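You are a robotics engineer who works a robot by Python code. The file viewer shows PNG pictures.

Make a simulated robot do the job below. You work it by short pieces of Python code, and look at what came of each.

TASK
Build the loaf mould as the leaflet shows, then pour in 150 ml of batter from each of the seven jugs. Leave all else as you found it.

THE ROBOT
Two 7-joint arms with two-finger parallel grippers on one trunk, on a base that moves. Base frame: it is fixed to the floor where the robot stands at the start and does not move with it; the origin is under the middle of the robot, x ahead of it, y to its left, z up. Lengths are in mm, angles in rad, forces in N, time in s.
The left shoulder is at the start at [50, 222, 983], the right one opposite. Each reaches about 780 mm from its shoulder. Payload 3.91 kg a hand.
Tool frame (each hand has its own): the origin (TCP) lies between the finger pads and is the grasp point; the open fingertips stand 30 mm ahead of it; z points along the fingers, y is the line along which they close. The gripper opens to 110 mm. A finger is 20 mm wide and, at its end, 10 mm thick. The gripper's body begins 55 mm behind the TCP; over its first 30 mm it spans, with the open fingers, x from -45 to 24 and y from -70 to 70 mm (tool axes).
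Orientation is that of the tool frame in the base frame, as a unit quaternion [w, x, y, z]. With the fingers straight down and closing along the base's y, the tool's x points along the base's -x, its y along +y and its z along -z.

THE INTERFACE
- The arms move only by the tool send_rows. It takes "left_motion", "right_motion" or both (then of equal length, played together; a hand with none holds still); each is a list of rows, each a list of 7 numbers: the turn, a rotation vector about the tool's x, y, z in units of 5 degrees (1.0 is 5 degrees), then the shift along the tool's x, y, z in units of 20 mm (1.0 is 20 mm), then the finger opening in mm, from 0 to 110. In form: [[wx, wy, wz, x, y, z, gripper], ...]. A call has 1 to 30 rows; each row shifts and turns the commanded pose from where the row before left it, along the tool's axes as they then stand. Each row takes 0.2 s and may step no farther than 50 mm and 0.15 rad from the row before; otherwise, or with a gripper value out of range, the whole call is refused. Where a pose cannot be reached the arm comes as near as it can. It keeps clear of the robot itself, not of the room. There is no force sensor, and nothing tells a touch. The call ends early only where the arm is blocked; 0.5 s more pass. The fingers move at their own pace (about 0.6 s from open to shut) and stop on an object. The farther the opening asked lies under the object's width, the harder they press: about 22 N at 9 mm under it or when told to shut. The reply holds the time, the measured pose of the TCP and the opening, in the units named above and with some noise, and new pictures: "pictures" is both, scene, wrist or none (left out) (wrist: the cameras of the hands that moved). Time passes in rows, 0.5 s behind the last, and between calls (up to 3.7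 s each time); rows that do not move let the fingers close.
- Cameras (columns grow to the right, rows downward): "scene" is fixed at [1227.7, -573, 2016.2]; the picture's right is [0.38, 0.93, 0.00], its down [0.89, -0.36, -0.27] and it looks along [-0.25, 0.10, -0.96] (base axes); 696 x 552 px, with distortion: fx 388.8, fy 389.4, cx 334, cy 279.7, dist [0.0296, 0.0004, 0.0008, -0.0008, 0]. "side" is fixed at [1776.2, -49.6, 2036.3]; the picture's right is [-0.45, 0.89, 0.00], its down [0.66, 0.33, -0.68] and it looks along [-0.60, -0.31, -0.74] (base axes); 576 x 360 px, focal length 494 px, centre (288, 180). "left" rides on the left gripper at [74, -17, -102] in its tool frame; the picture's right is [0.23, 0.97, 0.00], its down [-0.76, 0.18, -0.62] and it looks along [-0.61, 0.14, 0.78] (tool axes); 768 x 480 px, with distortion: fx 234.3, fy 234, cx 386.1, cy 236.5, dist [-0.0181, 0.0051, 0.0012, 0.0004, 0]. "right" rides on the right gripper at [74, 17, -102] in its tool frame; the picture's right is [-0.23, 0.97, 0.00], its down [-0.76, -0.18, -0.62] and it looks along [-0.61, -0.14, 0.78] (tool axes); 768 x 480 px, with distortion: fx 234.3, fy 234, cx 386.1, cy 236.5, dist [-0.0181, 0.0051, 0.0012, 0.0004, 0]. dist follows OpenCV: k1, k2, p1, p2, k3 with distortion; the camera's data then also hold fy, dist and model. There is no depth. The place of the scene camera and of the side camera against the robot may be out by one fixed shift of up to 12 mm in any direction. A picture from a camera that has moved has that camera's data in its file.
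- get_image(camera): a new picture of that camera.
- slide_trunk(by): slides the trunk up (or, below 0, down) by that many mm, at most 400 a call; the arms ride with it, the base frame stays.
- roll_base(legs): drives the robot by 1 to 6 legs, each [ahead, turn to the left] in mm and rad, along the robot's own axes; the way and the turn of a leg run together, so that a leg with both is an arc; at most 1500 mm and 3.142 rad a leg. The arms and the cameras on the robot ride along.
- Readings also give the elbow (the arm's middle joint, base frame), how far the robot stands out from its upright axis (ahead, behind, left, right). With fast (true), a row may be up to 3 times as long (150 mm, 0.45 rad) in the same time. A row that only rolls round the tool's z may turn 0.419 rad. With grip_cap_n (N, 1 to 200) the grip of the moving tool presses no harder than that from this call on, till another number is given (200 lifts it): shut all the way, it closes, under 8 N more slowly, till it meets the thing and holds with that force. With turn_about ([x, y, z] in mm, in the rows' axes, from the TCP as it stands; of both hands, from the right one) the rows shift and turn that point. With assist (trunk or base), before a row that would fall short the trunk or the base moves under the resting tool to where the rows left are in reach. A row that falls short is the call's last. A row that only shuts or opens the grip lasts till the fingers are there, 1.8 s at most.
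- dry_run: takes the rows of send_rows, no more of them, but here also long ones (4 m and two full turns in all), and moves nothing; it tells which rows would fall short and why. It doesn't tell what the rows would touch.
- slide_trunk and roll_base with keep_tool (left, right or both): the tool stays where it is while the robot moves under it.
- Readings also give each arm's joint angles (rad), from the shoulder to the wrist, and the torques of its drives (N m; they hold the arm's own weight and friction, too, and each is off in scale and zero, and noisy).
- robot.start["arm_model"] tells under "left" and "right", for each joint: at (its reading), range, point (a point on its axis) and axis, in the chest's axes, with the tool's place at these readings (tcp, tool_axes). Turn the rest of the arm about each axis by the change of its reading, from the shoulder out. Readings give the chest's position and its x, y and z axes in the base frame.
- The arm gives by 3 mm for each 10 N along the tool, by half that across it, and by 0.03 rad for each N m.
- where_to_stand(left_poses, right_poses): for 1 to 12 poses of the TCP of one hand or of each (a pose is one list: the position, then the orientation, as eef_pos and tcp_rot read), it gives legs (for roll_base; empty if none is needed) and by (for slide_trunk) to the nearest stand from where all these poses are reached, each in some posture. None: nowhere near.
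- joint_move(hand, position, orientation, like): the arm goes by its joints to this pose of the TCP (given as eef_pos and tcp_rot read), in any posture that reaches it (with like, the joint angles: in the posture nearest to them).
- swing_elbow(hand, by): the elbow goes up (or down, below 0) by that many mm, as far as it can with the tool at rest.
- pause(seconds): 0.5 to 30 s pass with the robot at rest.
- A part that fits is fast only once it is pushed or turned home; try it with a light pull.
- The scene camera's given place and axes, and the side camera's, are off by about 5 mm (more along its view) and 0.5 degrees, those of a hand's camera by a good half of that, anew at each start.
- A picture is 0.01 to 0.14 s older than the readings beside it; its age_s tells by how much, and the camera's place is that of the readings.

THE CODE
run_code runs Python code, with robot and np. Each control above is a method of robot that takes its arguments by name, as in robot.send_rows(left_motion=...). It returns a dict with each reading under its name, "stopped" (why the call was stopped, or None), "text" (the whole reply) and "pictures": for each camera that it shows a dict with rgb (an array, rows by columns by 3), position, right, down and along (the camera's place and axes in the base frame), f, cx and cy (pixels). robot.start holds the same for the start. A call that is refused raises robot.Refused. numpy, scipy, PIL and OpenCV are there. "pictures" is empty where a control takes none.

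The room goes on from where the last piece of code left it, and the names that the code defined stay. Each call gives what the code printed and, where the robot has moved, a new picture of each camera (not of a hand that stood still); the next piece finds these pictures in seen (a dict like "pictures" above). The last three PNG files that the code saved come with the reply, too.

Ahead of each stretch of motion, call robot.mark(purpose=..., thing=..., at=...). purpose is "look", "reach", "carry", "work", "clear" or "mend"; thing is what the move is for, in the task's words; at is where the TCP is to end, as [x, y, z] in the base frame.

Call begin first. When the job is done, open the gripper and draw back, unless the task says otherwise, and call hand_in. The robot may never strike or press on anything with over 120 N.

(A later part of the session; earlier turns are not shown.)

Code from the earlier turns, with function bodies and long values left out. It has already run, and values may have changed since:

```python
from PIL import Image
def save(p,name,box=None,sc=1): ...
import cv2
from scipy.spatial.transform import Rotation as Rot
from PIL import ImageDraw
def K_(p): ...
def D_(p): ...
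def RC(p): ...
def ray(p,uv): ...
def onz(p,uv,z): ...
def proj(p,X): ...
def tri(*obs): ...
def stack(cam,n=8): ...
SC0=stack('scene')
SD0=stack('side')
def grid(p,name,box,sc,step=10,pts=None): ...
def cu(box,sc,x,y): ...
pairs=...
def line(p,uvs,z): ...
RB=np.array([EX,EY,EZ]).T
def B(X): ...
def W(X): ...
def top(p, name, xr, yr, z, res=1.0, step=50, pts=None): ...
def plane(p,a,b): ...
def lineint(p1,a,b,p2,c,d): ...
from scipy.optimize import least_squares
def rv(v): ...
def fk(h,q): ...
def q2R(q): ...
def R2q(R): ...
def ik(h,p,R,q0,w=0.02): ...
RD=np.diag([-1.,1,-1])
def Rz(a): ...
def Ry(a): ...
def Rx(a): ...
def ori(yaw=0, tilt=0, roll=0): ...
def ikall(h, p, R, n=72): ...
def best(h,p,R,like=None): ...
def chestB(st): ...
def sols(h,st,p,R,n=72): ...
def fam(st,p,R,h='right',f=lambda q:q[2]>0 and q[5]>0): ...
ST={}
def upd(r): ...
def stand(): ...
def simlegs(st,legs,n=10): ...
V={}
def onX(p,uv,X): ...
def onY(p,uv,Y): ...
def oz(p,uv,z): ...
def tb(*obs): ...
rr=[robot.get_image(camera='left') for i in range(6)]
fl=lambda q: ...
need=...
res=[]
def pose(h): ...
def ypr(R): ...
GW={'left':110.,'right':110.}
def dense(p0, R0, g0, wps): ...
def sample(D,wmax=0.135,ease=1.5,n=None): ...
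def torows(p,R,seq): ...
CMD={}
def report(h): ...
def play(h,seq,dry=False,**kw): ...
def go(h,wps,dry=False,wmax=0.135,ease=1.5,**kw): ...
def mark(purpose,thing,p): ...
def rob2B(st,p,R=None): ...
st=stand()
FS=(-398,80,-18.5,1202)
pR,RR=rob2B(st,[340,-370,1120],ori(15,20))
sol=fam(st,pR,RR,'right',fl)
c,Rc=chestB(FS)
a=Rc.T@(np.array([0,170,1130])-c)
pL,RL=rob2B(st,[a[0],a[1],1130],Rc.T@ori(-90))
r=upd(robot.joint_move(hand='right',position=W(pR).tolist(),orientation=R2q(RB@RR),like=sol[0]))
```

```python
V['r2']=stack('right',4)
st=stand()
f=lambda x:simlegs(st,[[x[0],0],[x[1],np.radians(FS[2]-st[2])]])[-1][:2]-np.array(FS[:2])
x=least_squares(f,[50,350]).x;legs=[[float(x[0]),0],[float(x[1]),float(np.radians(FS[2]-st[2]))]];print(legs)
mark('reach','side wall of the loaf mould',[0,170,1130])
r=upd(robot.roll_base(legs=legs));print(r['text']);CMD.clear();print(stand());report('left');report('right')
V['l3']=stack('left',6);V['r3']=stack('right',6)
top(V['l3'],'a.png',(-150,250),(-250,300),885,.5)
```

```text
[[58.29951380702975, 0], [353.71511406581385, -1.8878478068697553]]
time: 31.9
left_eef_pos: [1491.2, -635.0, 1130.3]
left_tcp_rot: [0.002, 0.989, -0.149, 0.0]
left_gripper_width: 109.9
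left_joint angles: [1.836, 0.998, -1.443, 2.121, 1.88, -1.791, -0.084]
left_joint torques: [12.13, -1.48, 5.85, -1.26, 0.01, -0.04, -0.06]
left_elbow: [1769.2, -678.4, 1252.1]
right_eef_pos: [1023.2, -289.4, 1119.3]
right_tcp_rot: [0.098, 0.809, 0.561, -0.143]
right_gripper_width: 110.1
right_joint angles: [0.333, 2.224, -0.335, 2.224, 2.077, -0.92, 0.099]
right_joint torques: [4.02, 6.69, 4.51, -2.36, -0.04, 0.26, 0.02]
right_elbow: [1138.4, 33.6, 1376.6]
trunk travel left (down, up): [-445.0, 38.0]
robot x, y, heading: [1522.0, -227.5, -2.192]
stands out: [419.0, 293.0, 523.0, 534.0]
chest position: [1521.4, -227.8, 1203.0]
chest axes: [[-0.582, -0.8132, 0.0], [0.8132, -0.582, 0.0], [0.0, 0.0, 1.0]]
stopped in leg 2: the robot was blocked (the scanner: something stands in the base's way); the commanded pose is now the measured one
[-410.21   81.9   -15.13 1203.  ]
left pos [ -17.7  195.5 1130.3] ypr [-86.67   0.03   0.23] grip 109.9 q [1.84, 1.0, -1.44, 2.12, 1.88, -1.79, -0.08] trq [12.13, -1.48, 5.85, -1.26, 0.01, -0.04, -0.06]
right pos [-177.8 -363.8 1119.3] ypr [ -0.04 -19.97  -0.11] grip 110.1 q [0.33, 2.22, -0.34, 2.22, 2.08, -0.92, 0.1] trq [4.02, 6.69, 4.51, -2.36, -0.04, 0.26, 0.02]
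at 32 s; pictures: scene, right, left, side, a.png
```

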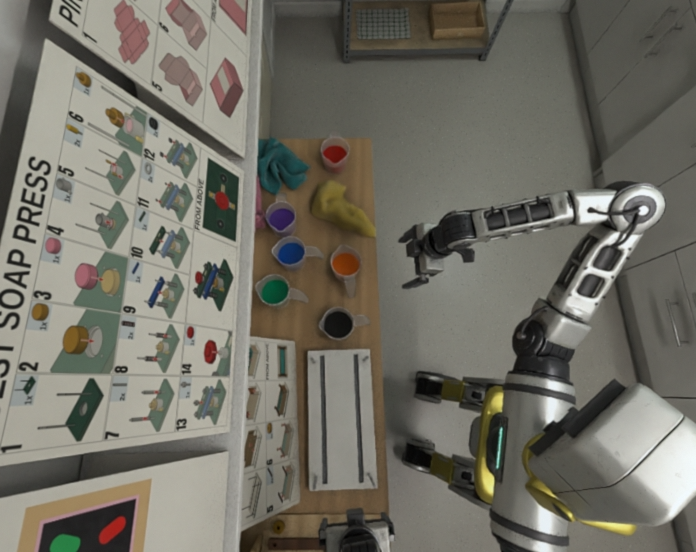

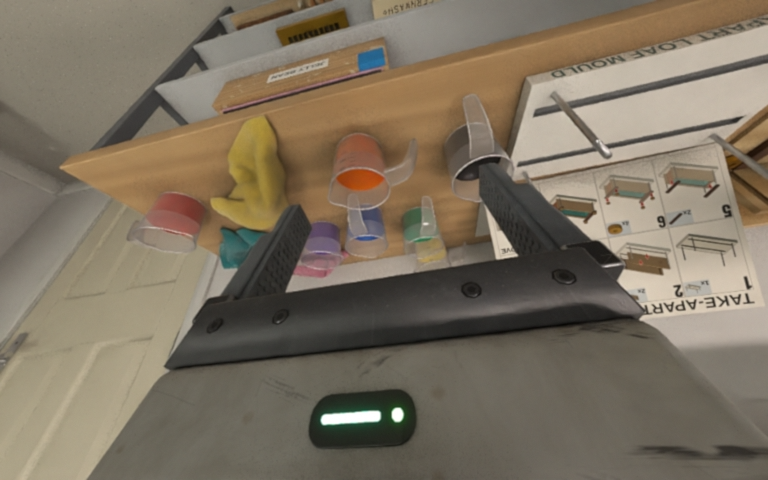

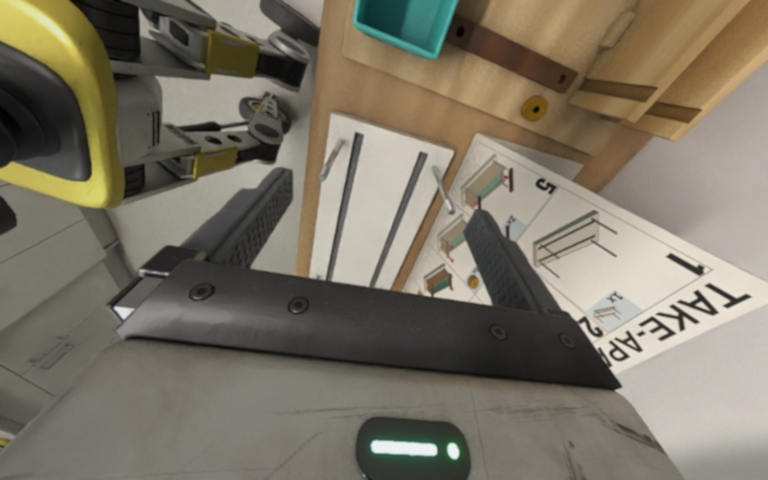

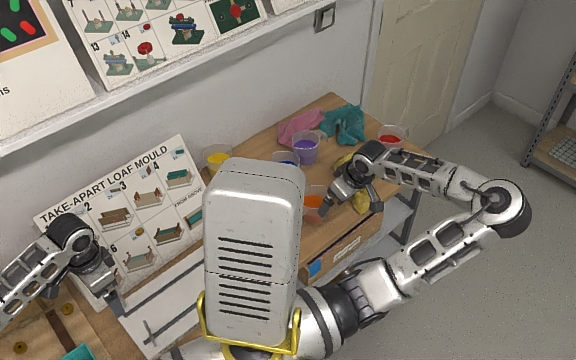

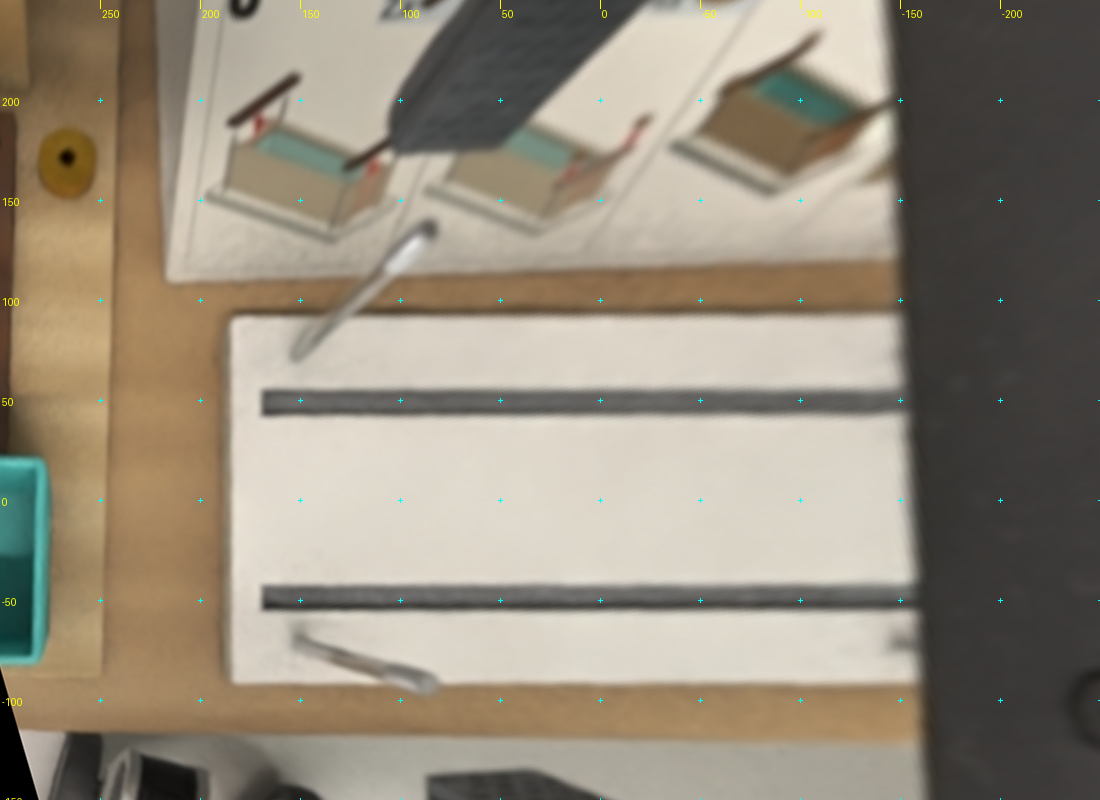

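```python
def snap(name,h='left',n=6):
    p=stack(h,n);p['tcp']=pose(h);p['h']=h;p['grip']=ST[h+'_gripper_width'];V[name]=p;return p
V['l3']['tcp']=pose('left');V['r3']['tcp']=pose('right')
wp=[([115,430,1115],ori(-90,-18),45)]
go('left',wp,dry=True)
mark('reach','side wall of the loaf mould',wp[-1][0])
r=go('left',wp);p=snap('l4')
top(p,'a.png',(-120,350),(200,700),880,.45)
top(p,'b.png',(-120,350),(200,700),965,.45)
save(p,'c.png',(100,0,768,340),2.2)
```

```text
9 rows every row is in reach
left pos [ 114.8  429.3 1114.3] ypr [-89.83  18.01   0.05] grip 45.5 q [1.8, 1.24, -1.56, 1.59, 1.38, -1.97, -1.03] trq [12.55, -1.87, 6.76, 0.59, -0.3, -0.13, 0.0]
   err [-0.23 -0.74 -0.7 ] roterr [ 0.01 -0.05  0.16] chest [-411.1   81.2 1201.3]
at 35 s; pictures: scene, left, side, a.png, b.png, c.png
```

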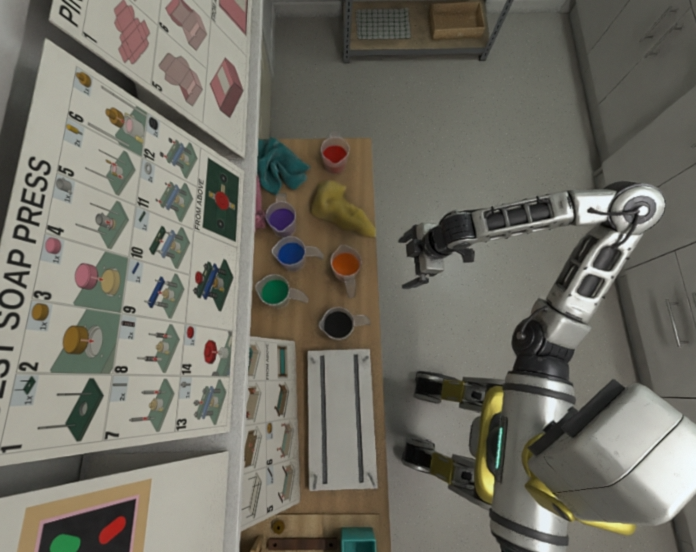

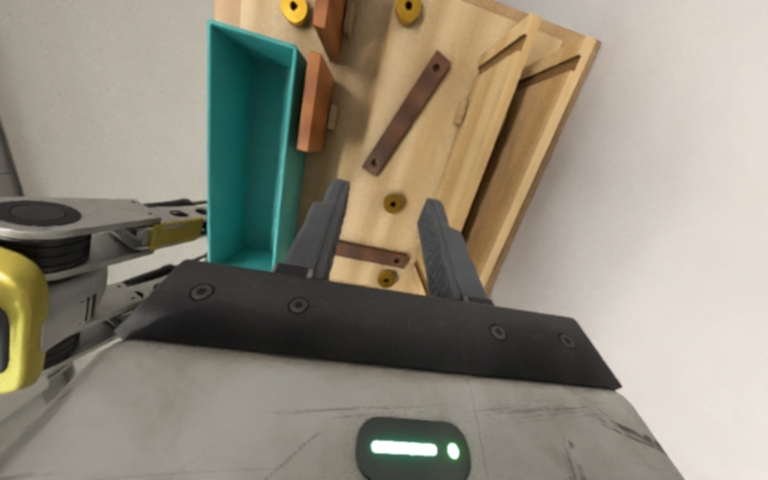

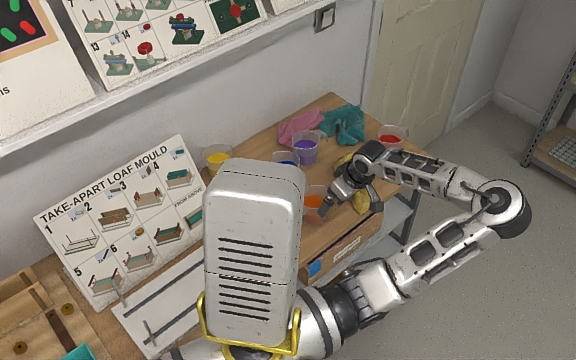

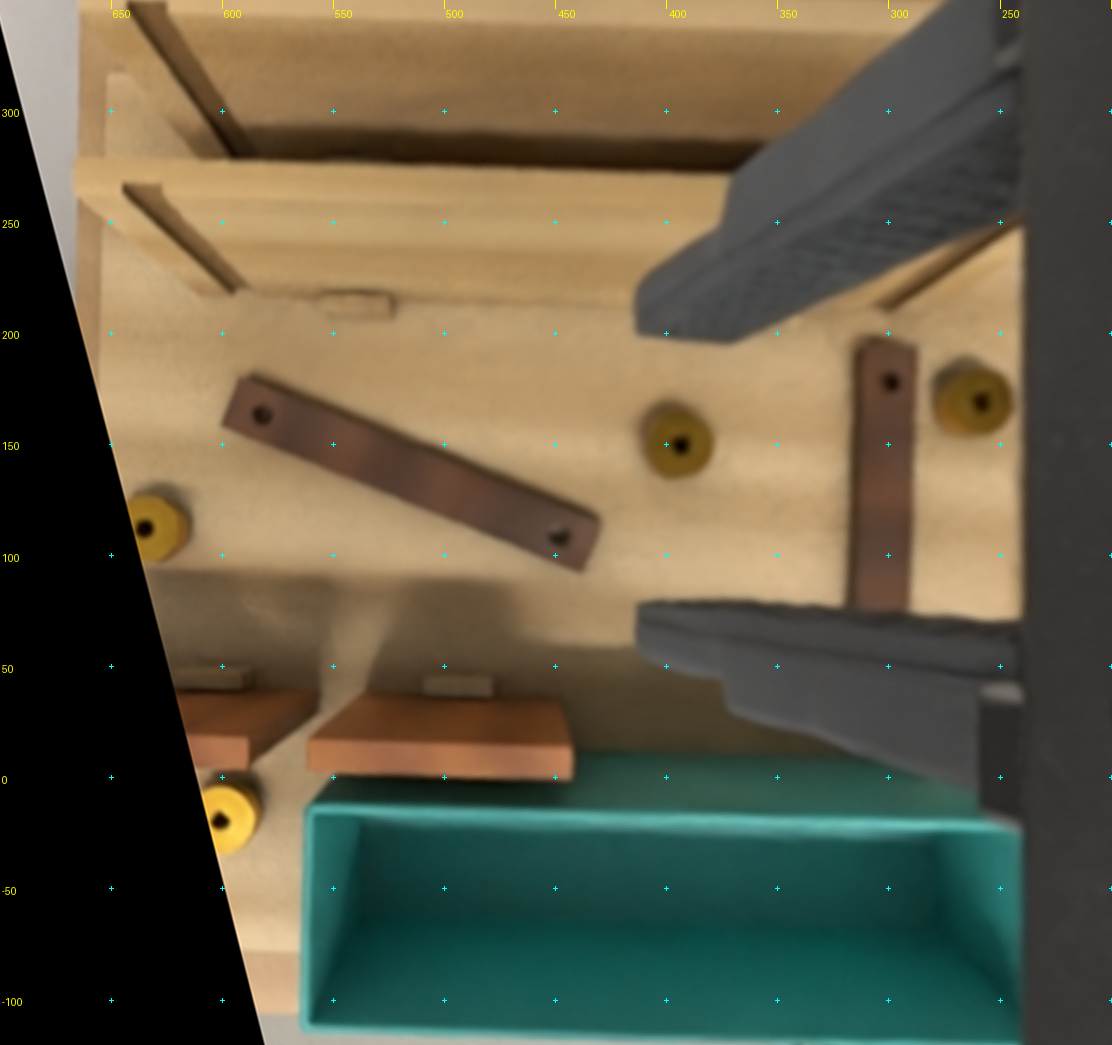

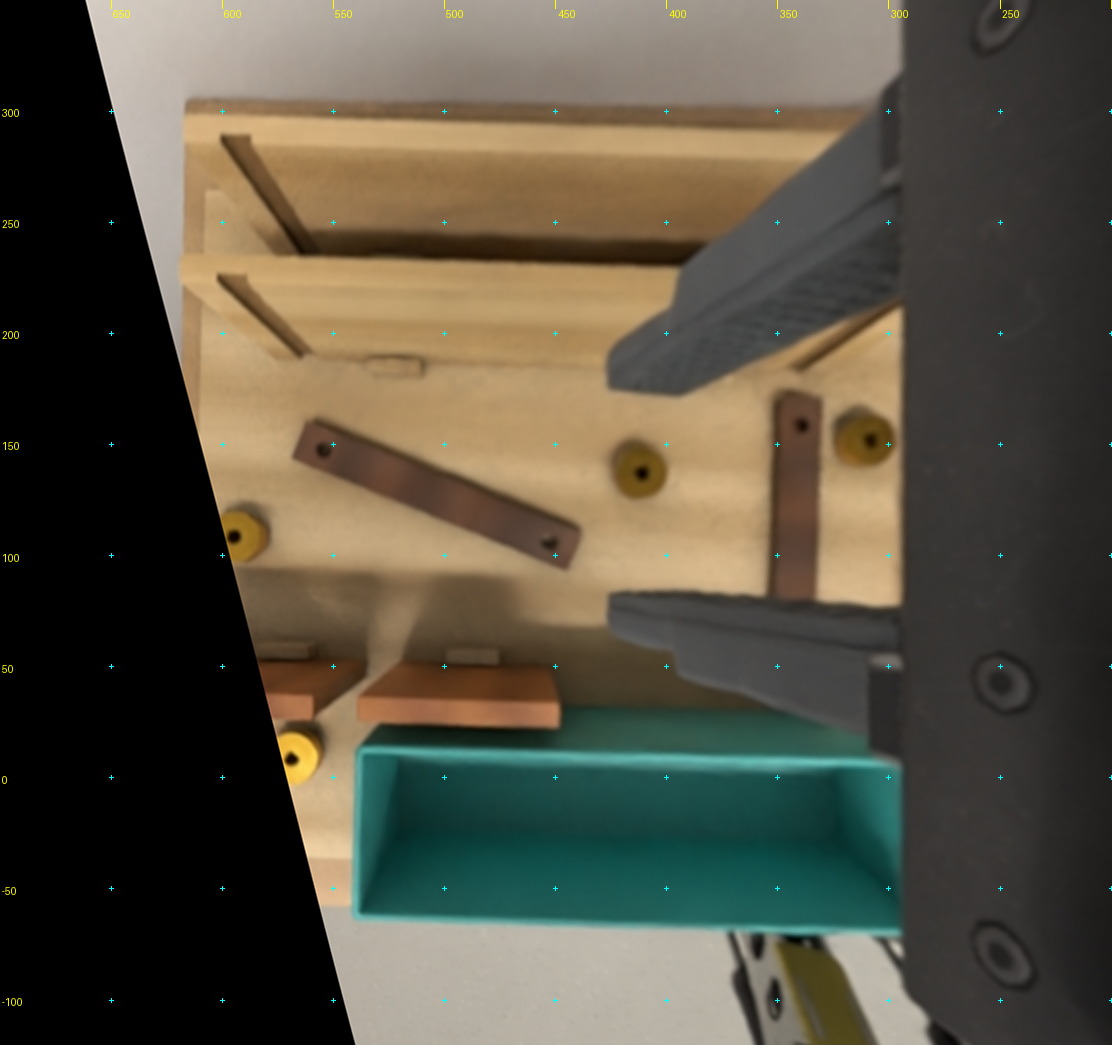

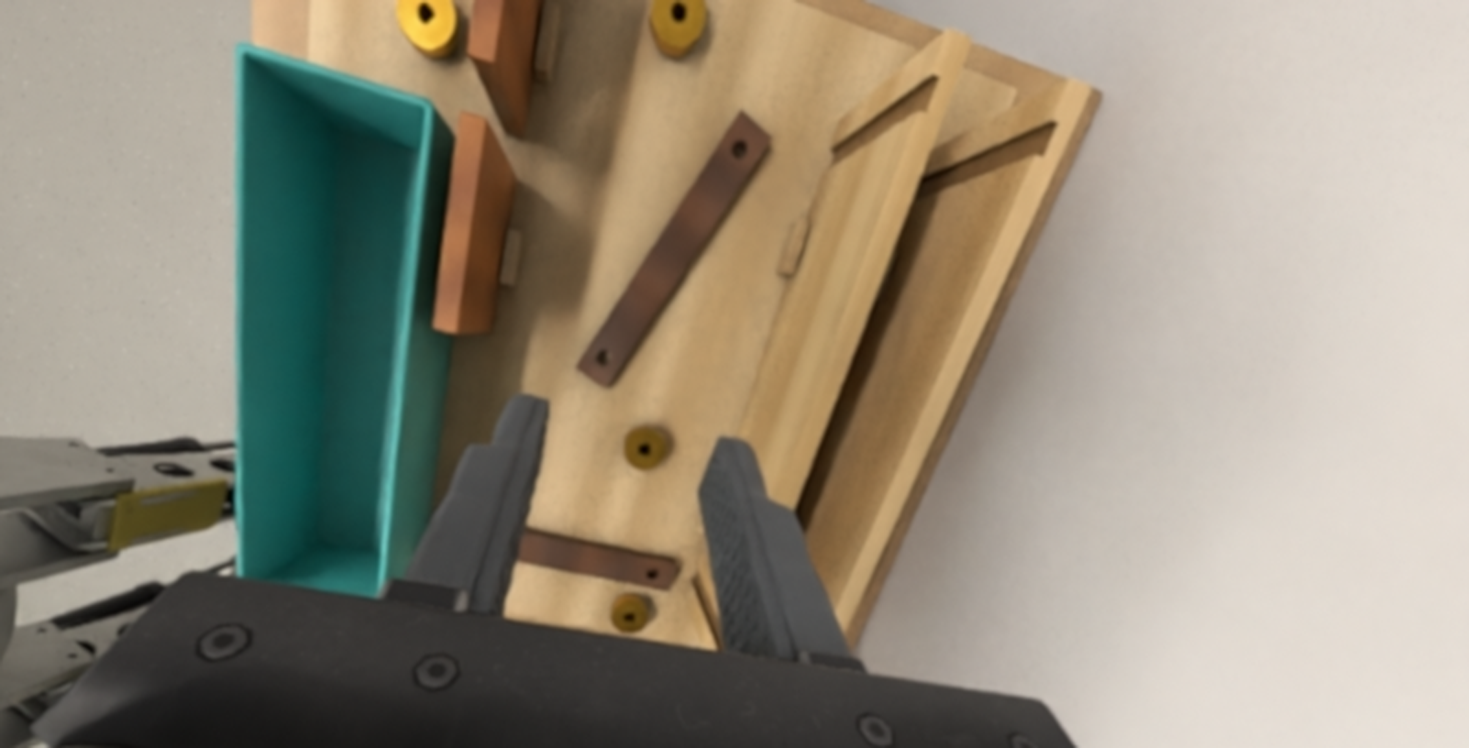

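```python
grid(V['l3'],'a.png',(520,0,768,160),6,10)
grid(V['l3'],'b.png',(300,90,480,300),6,10)
grid(V['r2'],'c.png',(0,90,250,300),6,10)
```

```text
at 35 s; pictures: a.png, b.png, c.png
```

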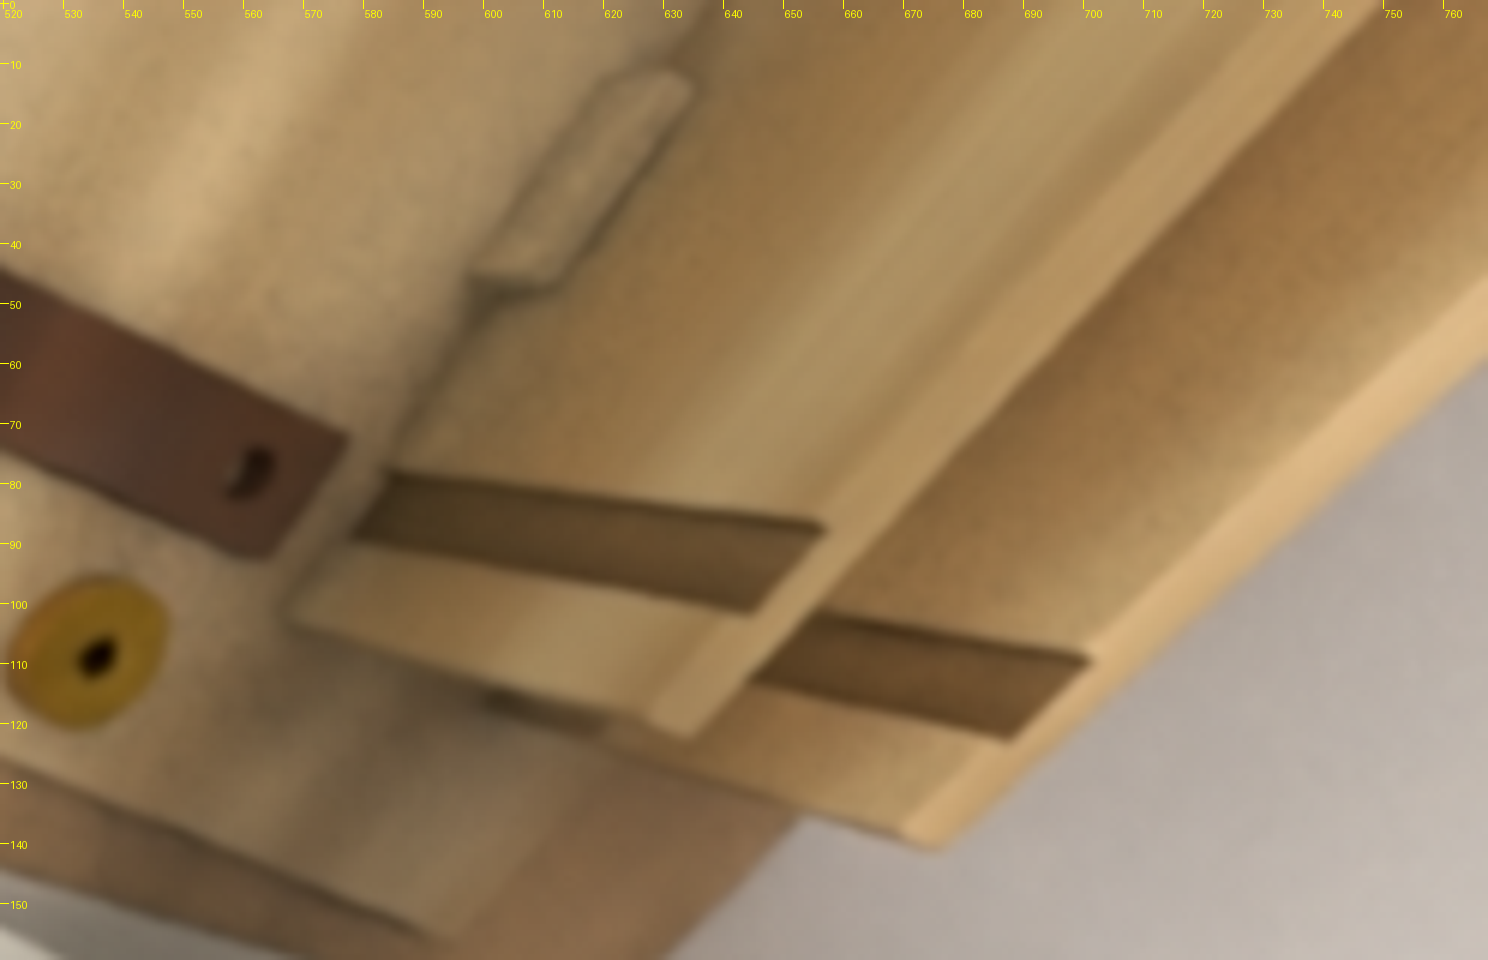

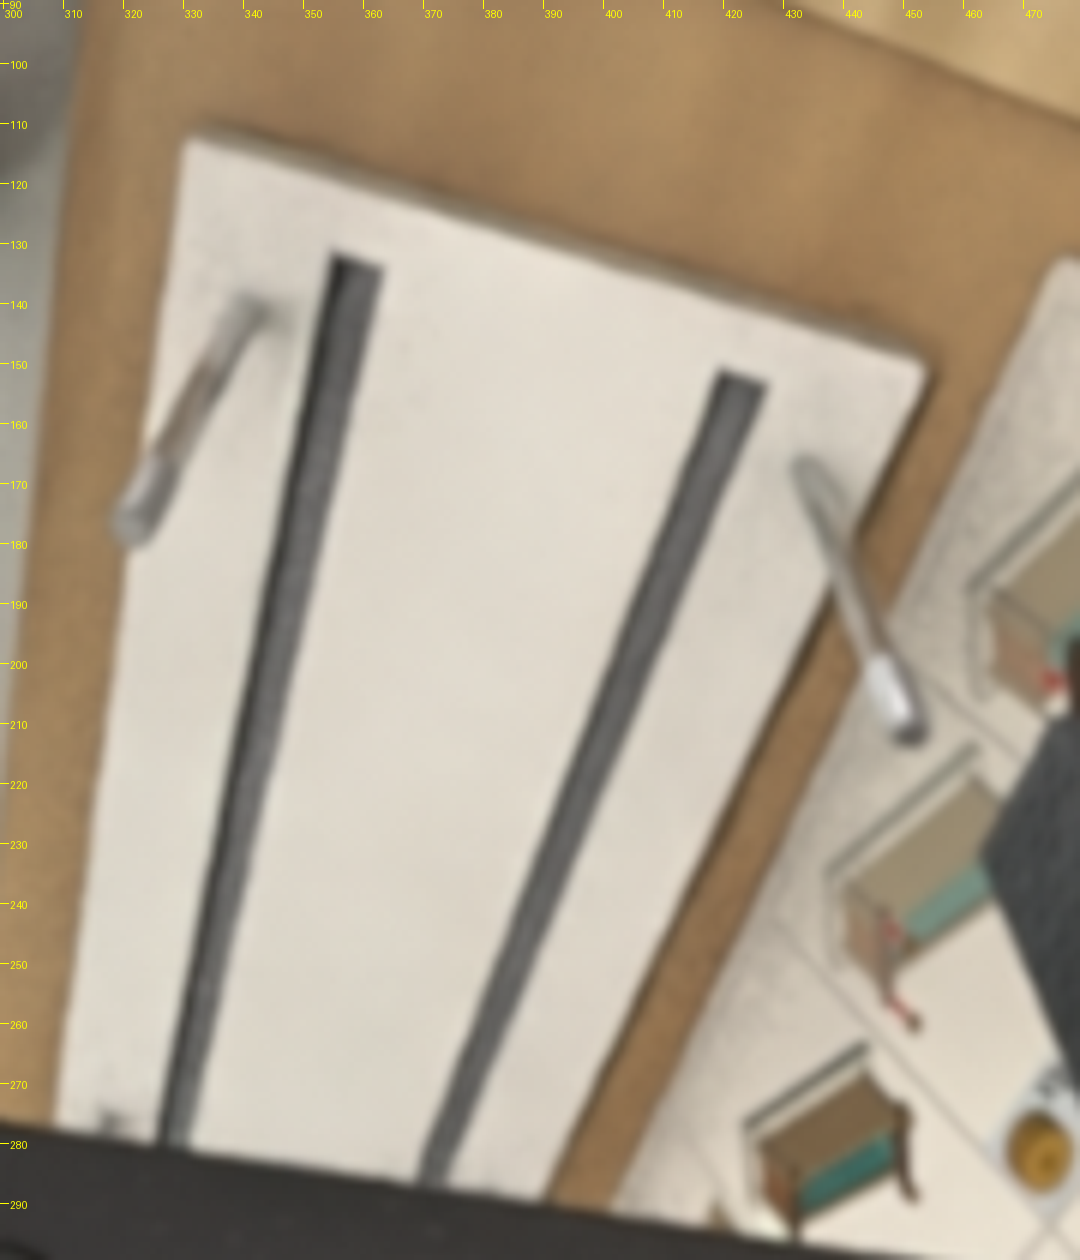

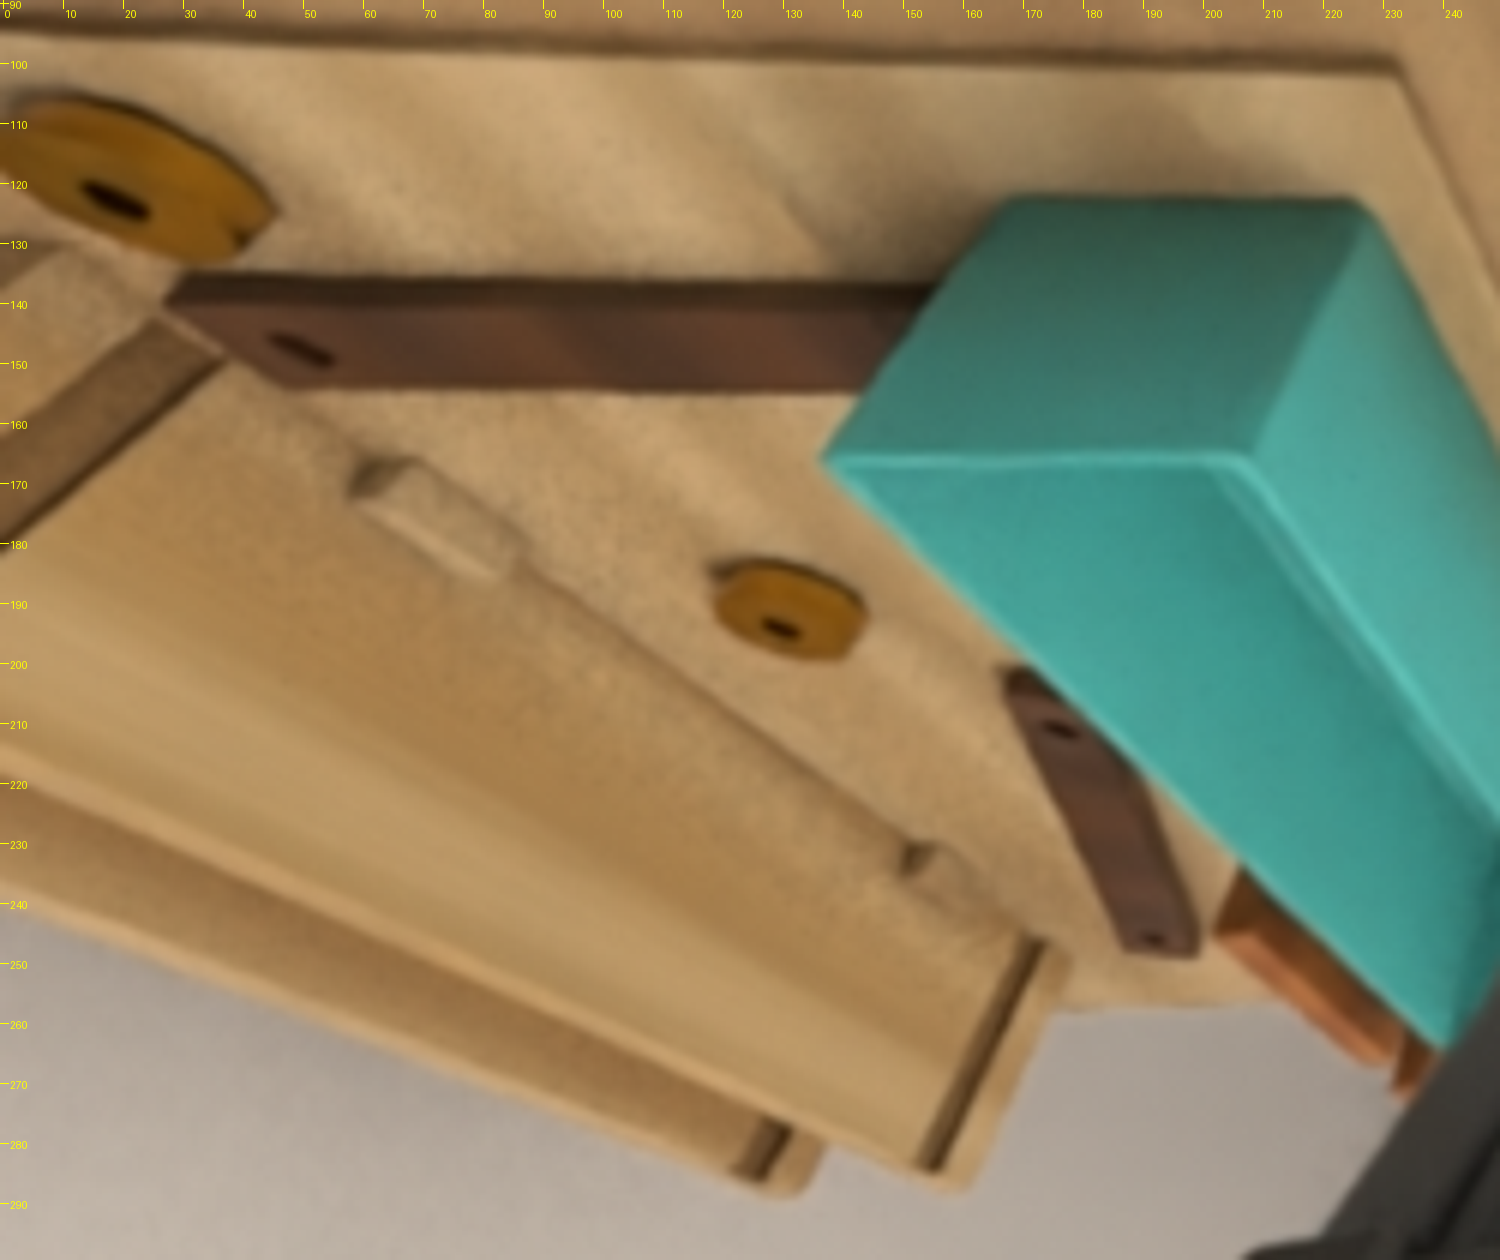

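```python
from scipy import ndimage as ndi
V['SC0']=SC0;V['SD0']=SD0
def camof(n): return {'l':'left','r':'right'}.get(n[0]) or ('scene' if n[1]=='C' else 'side')
PAR={};PRI={}
def par(n,v,sig=None):
    PAR[n]=np.array(v,float)
    if sig is not None: PRI[n]=(np.array(v,float),np.array(sig,float))
for c in('left','right'): par('m_'+c,np.zeros(6),[2,2,3,.3,.3,.3])
for c in('scene','side'): par('m_'+c,np.zeros(6),[9,9,10,.5,.5,.5])
def view(n,P=None):
    P=P or PAR;p=V[n];R=RB.T@RC(p);o=B(p['position']);m=P['m_'+camof(n)]+P.get('v_'+n,0)
    return o+R@m[:3],R@rv(np.radians(m[3:]))
def cal(n):
    o,R=view(n);p=dict(V[n]);R=RB@R;p['position']=W(o);p['right'],p['down'],p['along']=R.T;return p
def pb(n,X): return proj(cal(n),W(X))
def und(n,uv): return cv2.undistortPoints(np.array(uv,float).reshape(-1,1,2),K_(V[n]),D_(V[n]))[:,0]
OBS=[]
def usev(n):
    if n[0] in 'lr' and 'v_'+n not in PAR: par('v_'+n,np.zeros(6),[.4,.4,.4,.08,.08,.08])
def opt(n,fn,uv,sig=.5,tag=''):
    usev(n);OBS.append(dict(n=n,k='p',fn=fn,x=und(n,uv)[0],sig=sig,tag=tag))
def free(name,obs,sig=.5):
    if name not in PAR: par(name,tb(*[(cal(n),uv) for n,uv in obs])[0])
    for n,uv in obs: opt(n,lambda P,name=name:P[name],uv,sig,name)
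def snapline(n,A,Bp,rng=2.5,N=24,pol=0,ch=None):
    t=np.linspace(0,1,N)[:,None];X=A+(Bp-A)*t;uv=pb(n,X);uv2=pb(n,X+(Bp-A)*.002)
    d=uv2-uv;d/=np.linalg.norm(d,axis=1)[:,None];nr=np.c_[-d[:,1],d[:,0]]
    img=V[n]['rgb'].astype(float);s=np.arange(-rng-1,rng+1.01,.1);out=[]
    for u,dd,nn in zip(uv,d,nr):
        if not(3<u[0]<img.shape[1]-4 and 3<u[1]<img.shape[0]-4): continue
        pr=0
        for a in(-1,0,1):
            q=u+a*dd+s[:,None]*nn;pr=pr+np.stack([ndi.map_coordinates(img[...,c],[q[:,1],q[:,0]],order=1,mode='nearest') for c in range(3)],1)/3
        g=ndi.gaussian_filter1d(pr,5,axis=0,order=1,mode='nearest')*10
        g=np.linalg.norm(g,axis=1) if pol==0 else pol*g.sum(1)
        i=10+np.argmax(g[10:-10])
        if g[i]>3 and 10<i<len(s)-11: out.append(u+s[i]*nn)
    return np.array(out)
def oline(n,fn,t0=0.05,t1=0.95,sig=.3,tag='',**kw):
    usev(n);A,Bp=fn(PAR);pts=snapline(n,A+(Bp-A)*t0,A+(Bp-A)*t1,**kw)
    if len(pts)<4: print('no edge',n,tag);return
    OBS.append(dict(n=n,k='l',fn=fn,x=und(n,pts),uv=pts,sig=sig*np.sqrt(len(pts)/2),tag=tag))
def resid(P,o,VW):
    c,R=VW[o['n']];f=V[o['n']]['f']
    if o['k']=='p':
        x=(o['fn'](P)-c)@R;return (x[:2]/x[2]-o['x'])*f
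    A,Bp=o['fn'](P);l=np.cross((A-c)@R,(Bp-c)@R);l/=np.hypot(l[0],l[1]);return (o['x']@l[:2]+l[2])*f
def solve(names=None,obs=None,show=.8):
    names=list(PAR) if names is None else names;obs=OBS if obs is None else obs
    sz=[PAR[n].size for n in names];ix=np.r_[0,np.cumsum(sz)];vs={o['n'] for o in obs}
    def un(x):
        P=dict(PAR)
        for i,n in enumerate(names): P[n]=x[ix[i]:ix[i+1]].reshape(PAR[n].shape)
        return P
    def f(x):
        P=un(x);VW={n:view(n,P) for n in vs}
        return np.concatenate([resid(P,o,VW)/o['sig'] for o in obs]+[np.ravel((P[n]-PRI[n][0])/PRI[n][1]) for n in names if n in PRI])
    r=least_squares(f,np.concatenate([PAR[n].ravel() for n in names]),loss='soft_l1',f_scale=2.,max_nfev=25)
    PAR.update(un(r.x));sd=np.sqrt(np.diag(np.linalg.pinv(r.jac.T@r.jac)));VW={n:view(n) for n in vs}
    for o in obs:
        e=resid(PAR,o,VW)
        if np.sqrt(np.mean(e**2))>show: print('  res',o['n'],o['tag'],e.round(1) if o['k']=='p' else (e.mean().round(2),e.std().round(2)))
    for i,n in enumerate(names):
        if not n.startswith('v_'): print(n,PAR[n].round(2),'+-',sd[ix[i]:ix[i+1]].round(2))
def place(ps,v): # ps=(x,y,yaw), v local (x,y,z abs)
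    a=np.radians(ps[2]);c,s=np.cos(a),np.sin(a);return np.array([ps[0]+c*v[0]-s*v[1],ps[1]+s*v[0]+c*v[1],v[2]])
par('base',[0,0,0],[5,5,2]);par('bdim',[92,184,885],[5,5,5]);par('groove',[43,55,168],[3,3,5]);par('post',[71,151,1007],[4,4,6])
par('W1',[222,452,-1.5],[15,15,3]);par('W2',[283,452,-1.5],[15,15,3]);par('wdim',[6,166,875,972],[2,5,8,10]);par('dado',[137,150,4],[5,5,2])
bc_=lambda sx,sy:(lambda P:place(P['base'],[sx*P['bdim'][0],sy*P['bdim'][1],P['bdim'][2]]))
gc_=lambda sx,i,sy:(lambda P:place(P['base'],[sx*P['groove'][i],sy*P['groove'][2],P['bdim'][2]]))
pt_=lambda sx,sy:(lambda P:place(P['base'],[sx*P['post'][0],sy*P['post'][1],P['post'][2]]))
wc_=lambda w,sx,sy,iz:(lambda P:place(P[w],[sx*P['wdim'][0],sy*P['wdim'][1],P['wdim'][2+iz]]))
dc_=lambda w,sy,i,iz,dp=1:(lambda P:place(P[w],[-P['wdim'][0]+dp*P['dado'][2],sy*P['dado'][i],P['wdim'][2+iz]]))
ed=lambda a,b:(lambda P:(a(P),b(P)))
A=lambda x,y:cu((520,0),6,x,y);Bb=lambda x,y:cu((300,90),6,x,y);C=lambda x,y:cu((0,90),6,x,y);Dd=lambda x,y:cu((100,0),2.2,x,y)
opt('l3',wc_('W1',1,-1,1),A(692,741),tag='w1');opt('l3',wc_('W2',1,-1,1),A(940,855),tag='w2');opt('l3',wc_('W1',-1,-1,1),A(642,722),1,'w1f');opt('l3',wc_('W2',-1,-1,1),A(895,835),1,'w2f');opt('l3',wc_('W1',-1,-1,0),A(283,620),1,'w1b')
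opt('l3',dc_('W1',-1,0,1),A(833,526),tag='d');opt('l3',dc_('W1',-1,1,1),A(752,617),tag='d');opt('l3',dc_('W2',-1,0,1),A(1098,659),tag='d');opt('l3',dc_('W2',-1,1,1),A(1012,745),tag='d')
opt('l4',wc_('W1',1,1,1),Dd(970,35),.7,'w1');opt('l4',wc_('W1',-1,1,1),Dd(947,28),.7,'w1f');opt('l4',wc_('W2',1,1,1),Dd(1092,85),1,'w2');opt('l4',wc_('W2',-1,1,1),Dd(1069,77),.7,'w2f')
opt('l4',dc_('W1',1,1,1),Dd(939,73),.7,'d');opt('l4',dc_('W1',1,0,1),Dd(927,104),.7,'d');opt('l4',dc_('W2',1,1,1),Dd(1058,121),.7,'d');opt('l4',dc_('W2',1,0,1),Dd(1043,153),.7,'d')
opt('r2',wc_('W1',1,1,1),C(952,1196),1,'w1');opt('r2',wc_('W2',1,1,1),C(783,1201),1,'w2');opt('r2',wc_('W1',-1,1,0),C(1075,962),1,'w1b');opt('r2',dc_('W1',-1,0,0,0),C(232,362),1,'db');opt('r2',dc_('W1',1,1,0,0),C(1050,942),1,'db')
opt('l3',bc_(-1,1),Bb(185,135),tag='b');opt('l3',bc_(1,1),Bb(930,368),tag='b')
for f_,uv in((gc_(-1,1,1),(331,248)),(gc_(-1,0,1),(387,267)),(gc_(1,0,1),(720,366)),(gc_(1,1,1),(770,383))): opt('l3',f_,Bb(*uv),.4,'g')
opt('l3',pt_(-1,1),Bb(133,523),.7,'pt');opt('l3',pt_(1,1),Bb(908,730),.7,'pt')
for k,f_ in(('base far-x/back',bc_(1,1)),('base near/back',bc_(1,-1)),('base near/front',bc_(-1,-1)),('base far/front',bc_(-1,1)),('post far front top',pt_(-1,1)),('post near front top',pt_(-1,-1)),('post near back top',pt_(1,-1)),('post far back top',pt_(1,1))):
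    opt('SC0',f_,pairs[k][0],.7,k);opt('SD0',f_,pairs[k][1],.7,k)
free('nutA',[('l3',A(97,657)),('l4',Dd(629,617)),('r2',C(114,202)),('SC0',pairs['nut'][0]),('SD0',pairs['nut'][1])],.4)
free('nutB',[('l4',Dd(644,449)),('r2',C(781,629)),('SD0',(47/2.5-.5,867/2.5-.5))],.4)
free('h1b',[('l3',A(250,473)),('l4',Dd(651,574)),('r2',C(301,350)),('SC0',pairs['hole'][0]),('SD0',pairs['hole'][1])],.4)
free('h2a',[('l4',Dd(602,357)),('r2',C(1061,730))],.4);free('h2b',[('l4',Dd(739,148)),('r2',C(1154,939))],.4)
solve()
def overlay(n,name,box,sc,edges=(),pts=(),raw=()):
    p=V[n];im=Image.fromarray(p['rgb']).crop(box);im=im.resize((int(im.width*sc),int(im.height*sc)),Image.BICUBIC);d=ImageDraw.Draw(im)
    T=lambda uv:(np.array(uv)+.5-np.array(box[:2]))*sc;c,R=view(n)
    for e in edges:
        a,b=e(PAR) if callable(e) else map(np.array,e[:2]);X=a+(b-a)*np.linspace(0,1,40)[:,None];xc=(X-c)@R;X=X[(xc[:,2]>5)&(np.hypot(xc[:,0],xc[:,1])<2.2*xc[:,2])]
        if len(X)>1: d.line([tuple(x) for x in T(pb(n,X))],fill=(e[2] if not callable(e) and len(e)>2 else 'cyan'))
    for q in pts:
        u,v=T(pb(n,q(PAR) if callable(q) else q)[0]);d.ellipse([u-3,v-3,u+3,v+3],outline='red')
    for q in raw:
        u,v=T(q);d.ellipse([u-1,v-1,u+1,v+1],fill='red')
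    for x in range(-(-box[0]//20)*20,box[2],20): d.text(((x+.5-box[0])*sc,0),'|%d'%x,fill='yellow')
    for y in range(-(-box[1]//20)*20,box[3],20): d.text((0,(y+.5-box[1])*sc-5),'-%d'%y,fill='yellow')
    im.save(name)
def wall_edges(w): return [ed(wc_(w,sx,-1,iz),wc_(w,sx,1,iz)) for sx,iz in((-1,0),(-1,1),(1,1))]+[ed(wc_(w,-1,sy,0),wc_(w,-1,sy,1)) for sy in(-1,1)]+[ed(wc_(w,-1,sy,1),wc_(w,1,sy,1)) for sy in(-1,1)]
base_edges=[ed(gc_(sx,i,-1),gc_(sx,i,1)) for sx in(-1,1) for i in(0,1)]+[ed(gc_(sx,0,sy),gc_(sx,1,sy)) for sx in(-1,1) for sy in(-1,1)]+[ed(bc_(s_,-1),bc_(s_,1)) for s_ in(-1,1)]+[ed(bc_(-1,s_),bc_(1,s_)) for s_ in(-1,1)]
posts=[pt_(a,b) for a in(-1,1) for b in(-1,1)]
overlay('l4','a.png',(380,0,640,320),4,wall_edges('W1')+wall_edges('W2'))
overlay('r1','b.png',(140,0,380,300),4,wall_edges('W1')+wall_edges('W2')+base_edges,posts)
overlay('r3','c.png',(490,0,768,220),5,base_edges,posts)
```

```text
res l3 w1f [ 0.4 -1.3]
  res l4 w1f [ 0.5 -1.6]
  res l4 d [-0.8  2.6]
m_left [ 0.62 -0.88  5.94  0.18 -0.02 -0.26] +- [1.71 1.7  2.13 0.22 0.2  0.16]
m_right [ 0.78  1.2  -0.28 -0.22  0.13 -0.11] +- [1.84 1.91 2.12 0.23 0.2  0.22]
m_scene [-0.48  3.67 -7.65  0.12  0.03 -0.11] +- [5.55 5.38 5.35 0.28 0.29 0.22]
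m_side [-3.57  3.37 -3.48  0.13 -0.08 -0.25] +- [5.65 6.   5.81 0.26 0.25 0.19]
base [-0.04  4.03  0.23] +- [1.95 2.2  0.21]
bdim [ 90.06 179.89 885.88] +- [0.63 1.   2.73]
groove [ 41.2   54.43 165.67] +- [0.47 0.52 1.03]
post [  70.54  147.52 1008.65] +- [0.58 0.89 2.33]
W1 [218.38 448.84  -1.45] +- [2.37 2.2  0.26]
W2 [278.2  447.22  -1.52] +- [2.8  2.22 0.29]
wdim [  5.46 164.53 871.93 972.38] +- [0.3  0.82 3.25 2.95]
dado [135.43 148.39   3.56] +- [0.63 0.7  0.52]
nutA [167.68 265.14 884.1 ] +- [2.09 1.98 2.59]
nutB [148.82 396.54 884.66] +- [1.99 2.06 2.62]
h1b [176.88 303.3  881.33] +- [2.08 2.01 2.6 ]
h2a [108.23 449.1  882.12] +- [1.94 2.12 2.67]
h2b [161.49 580.11 883.01] +- [2.1  2.53 3.17]
at 35 s; pictures: a.png, b.png, c.png
```

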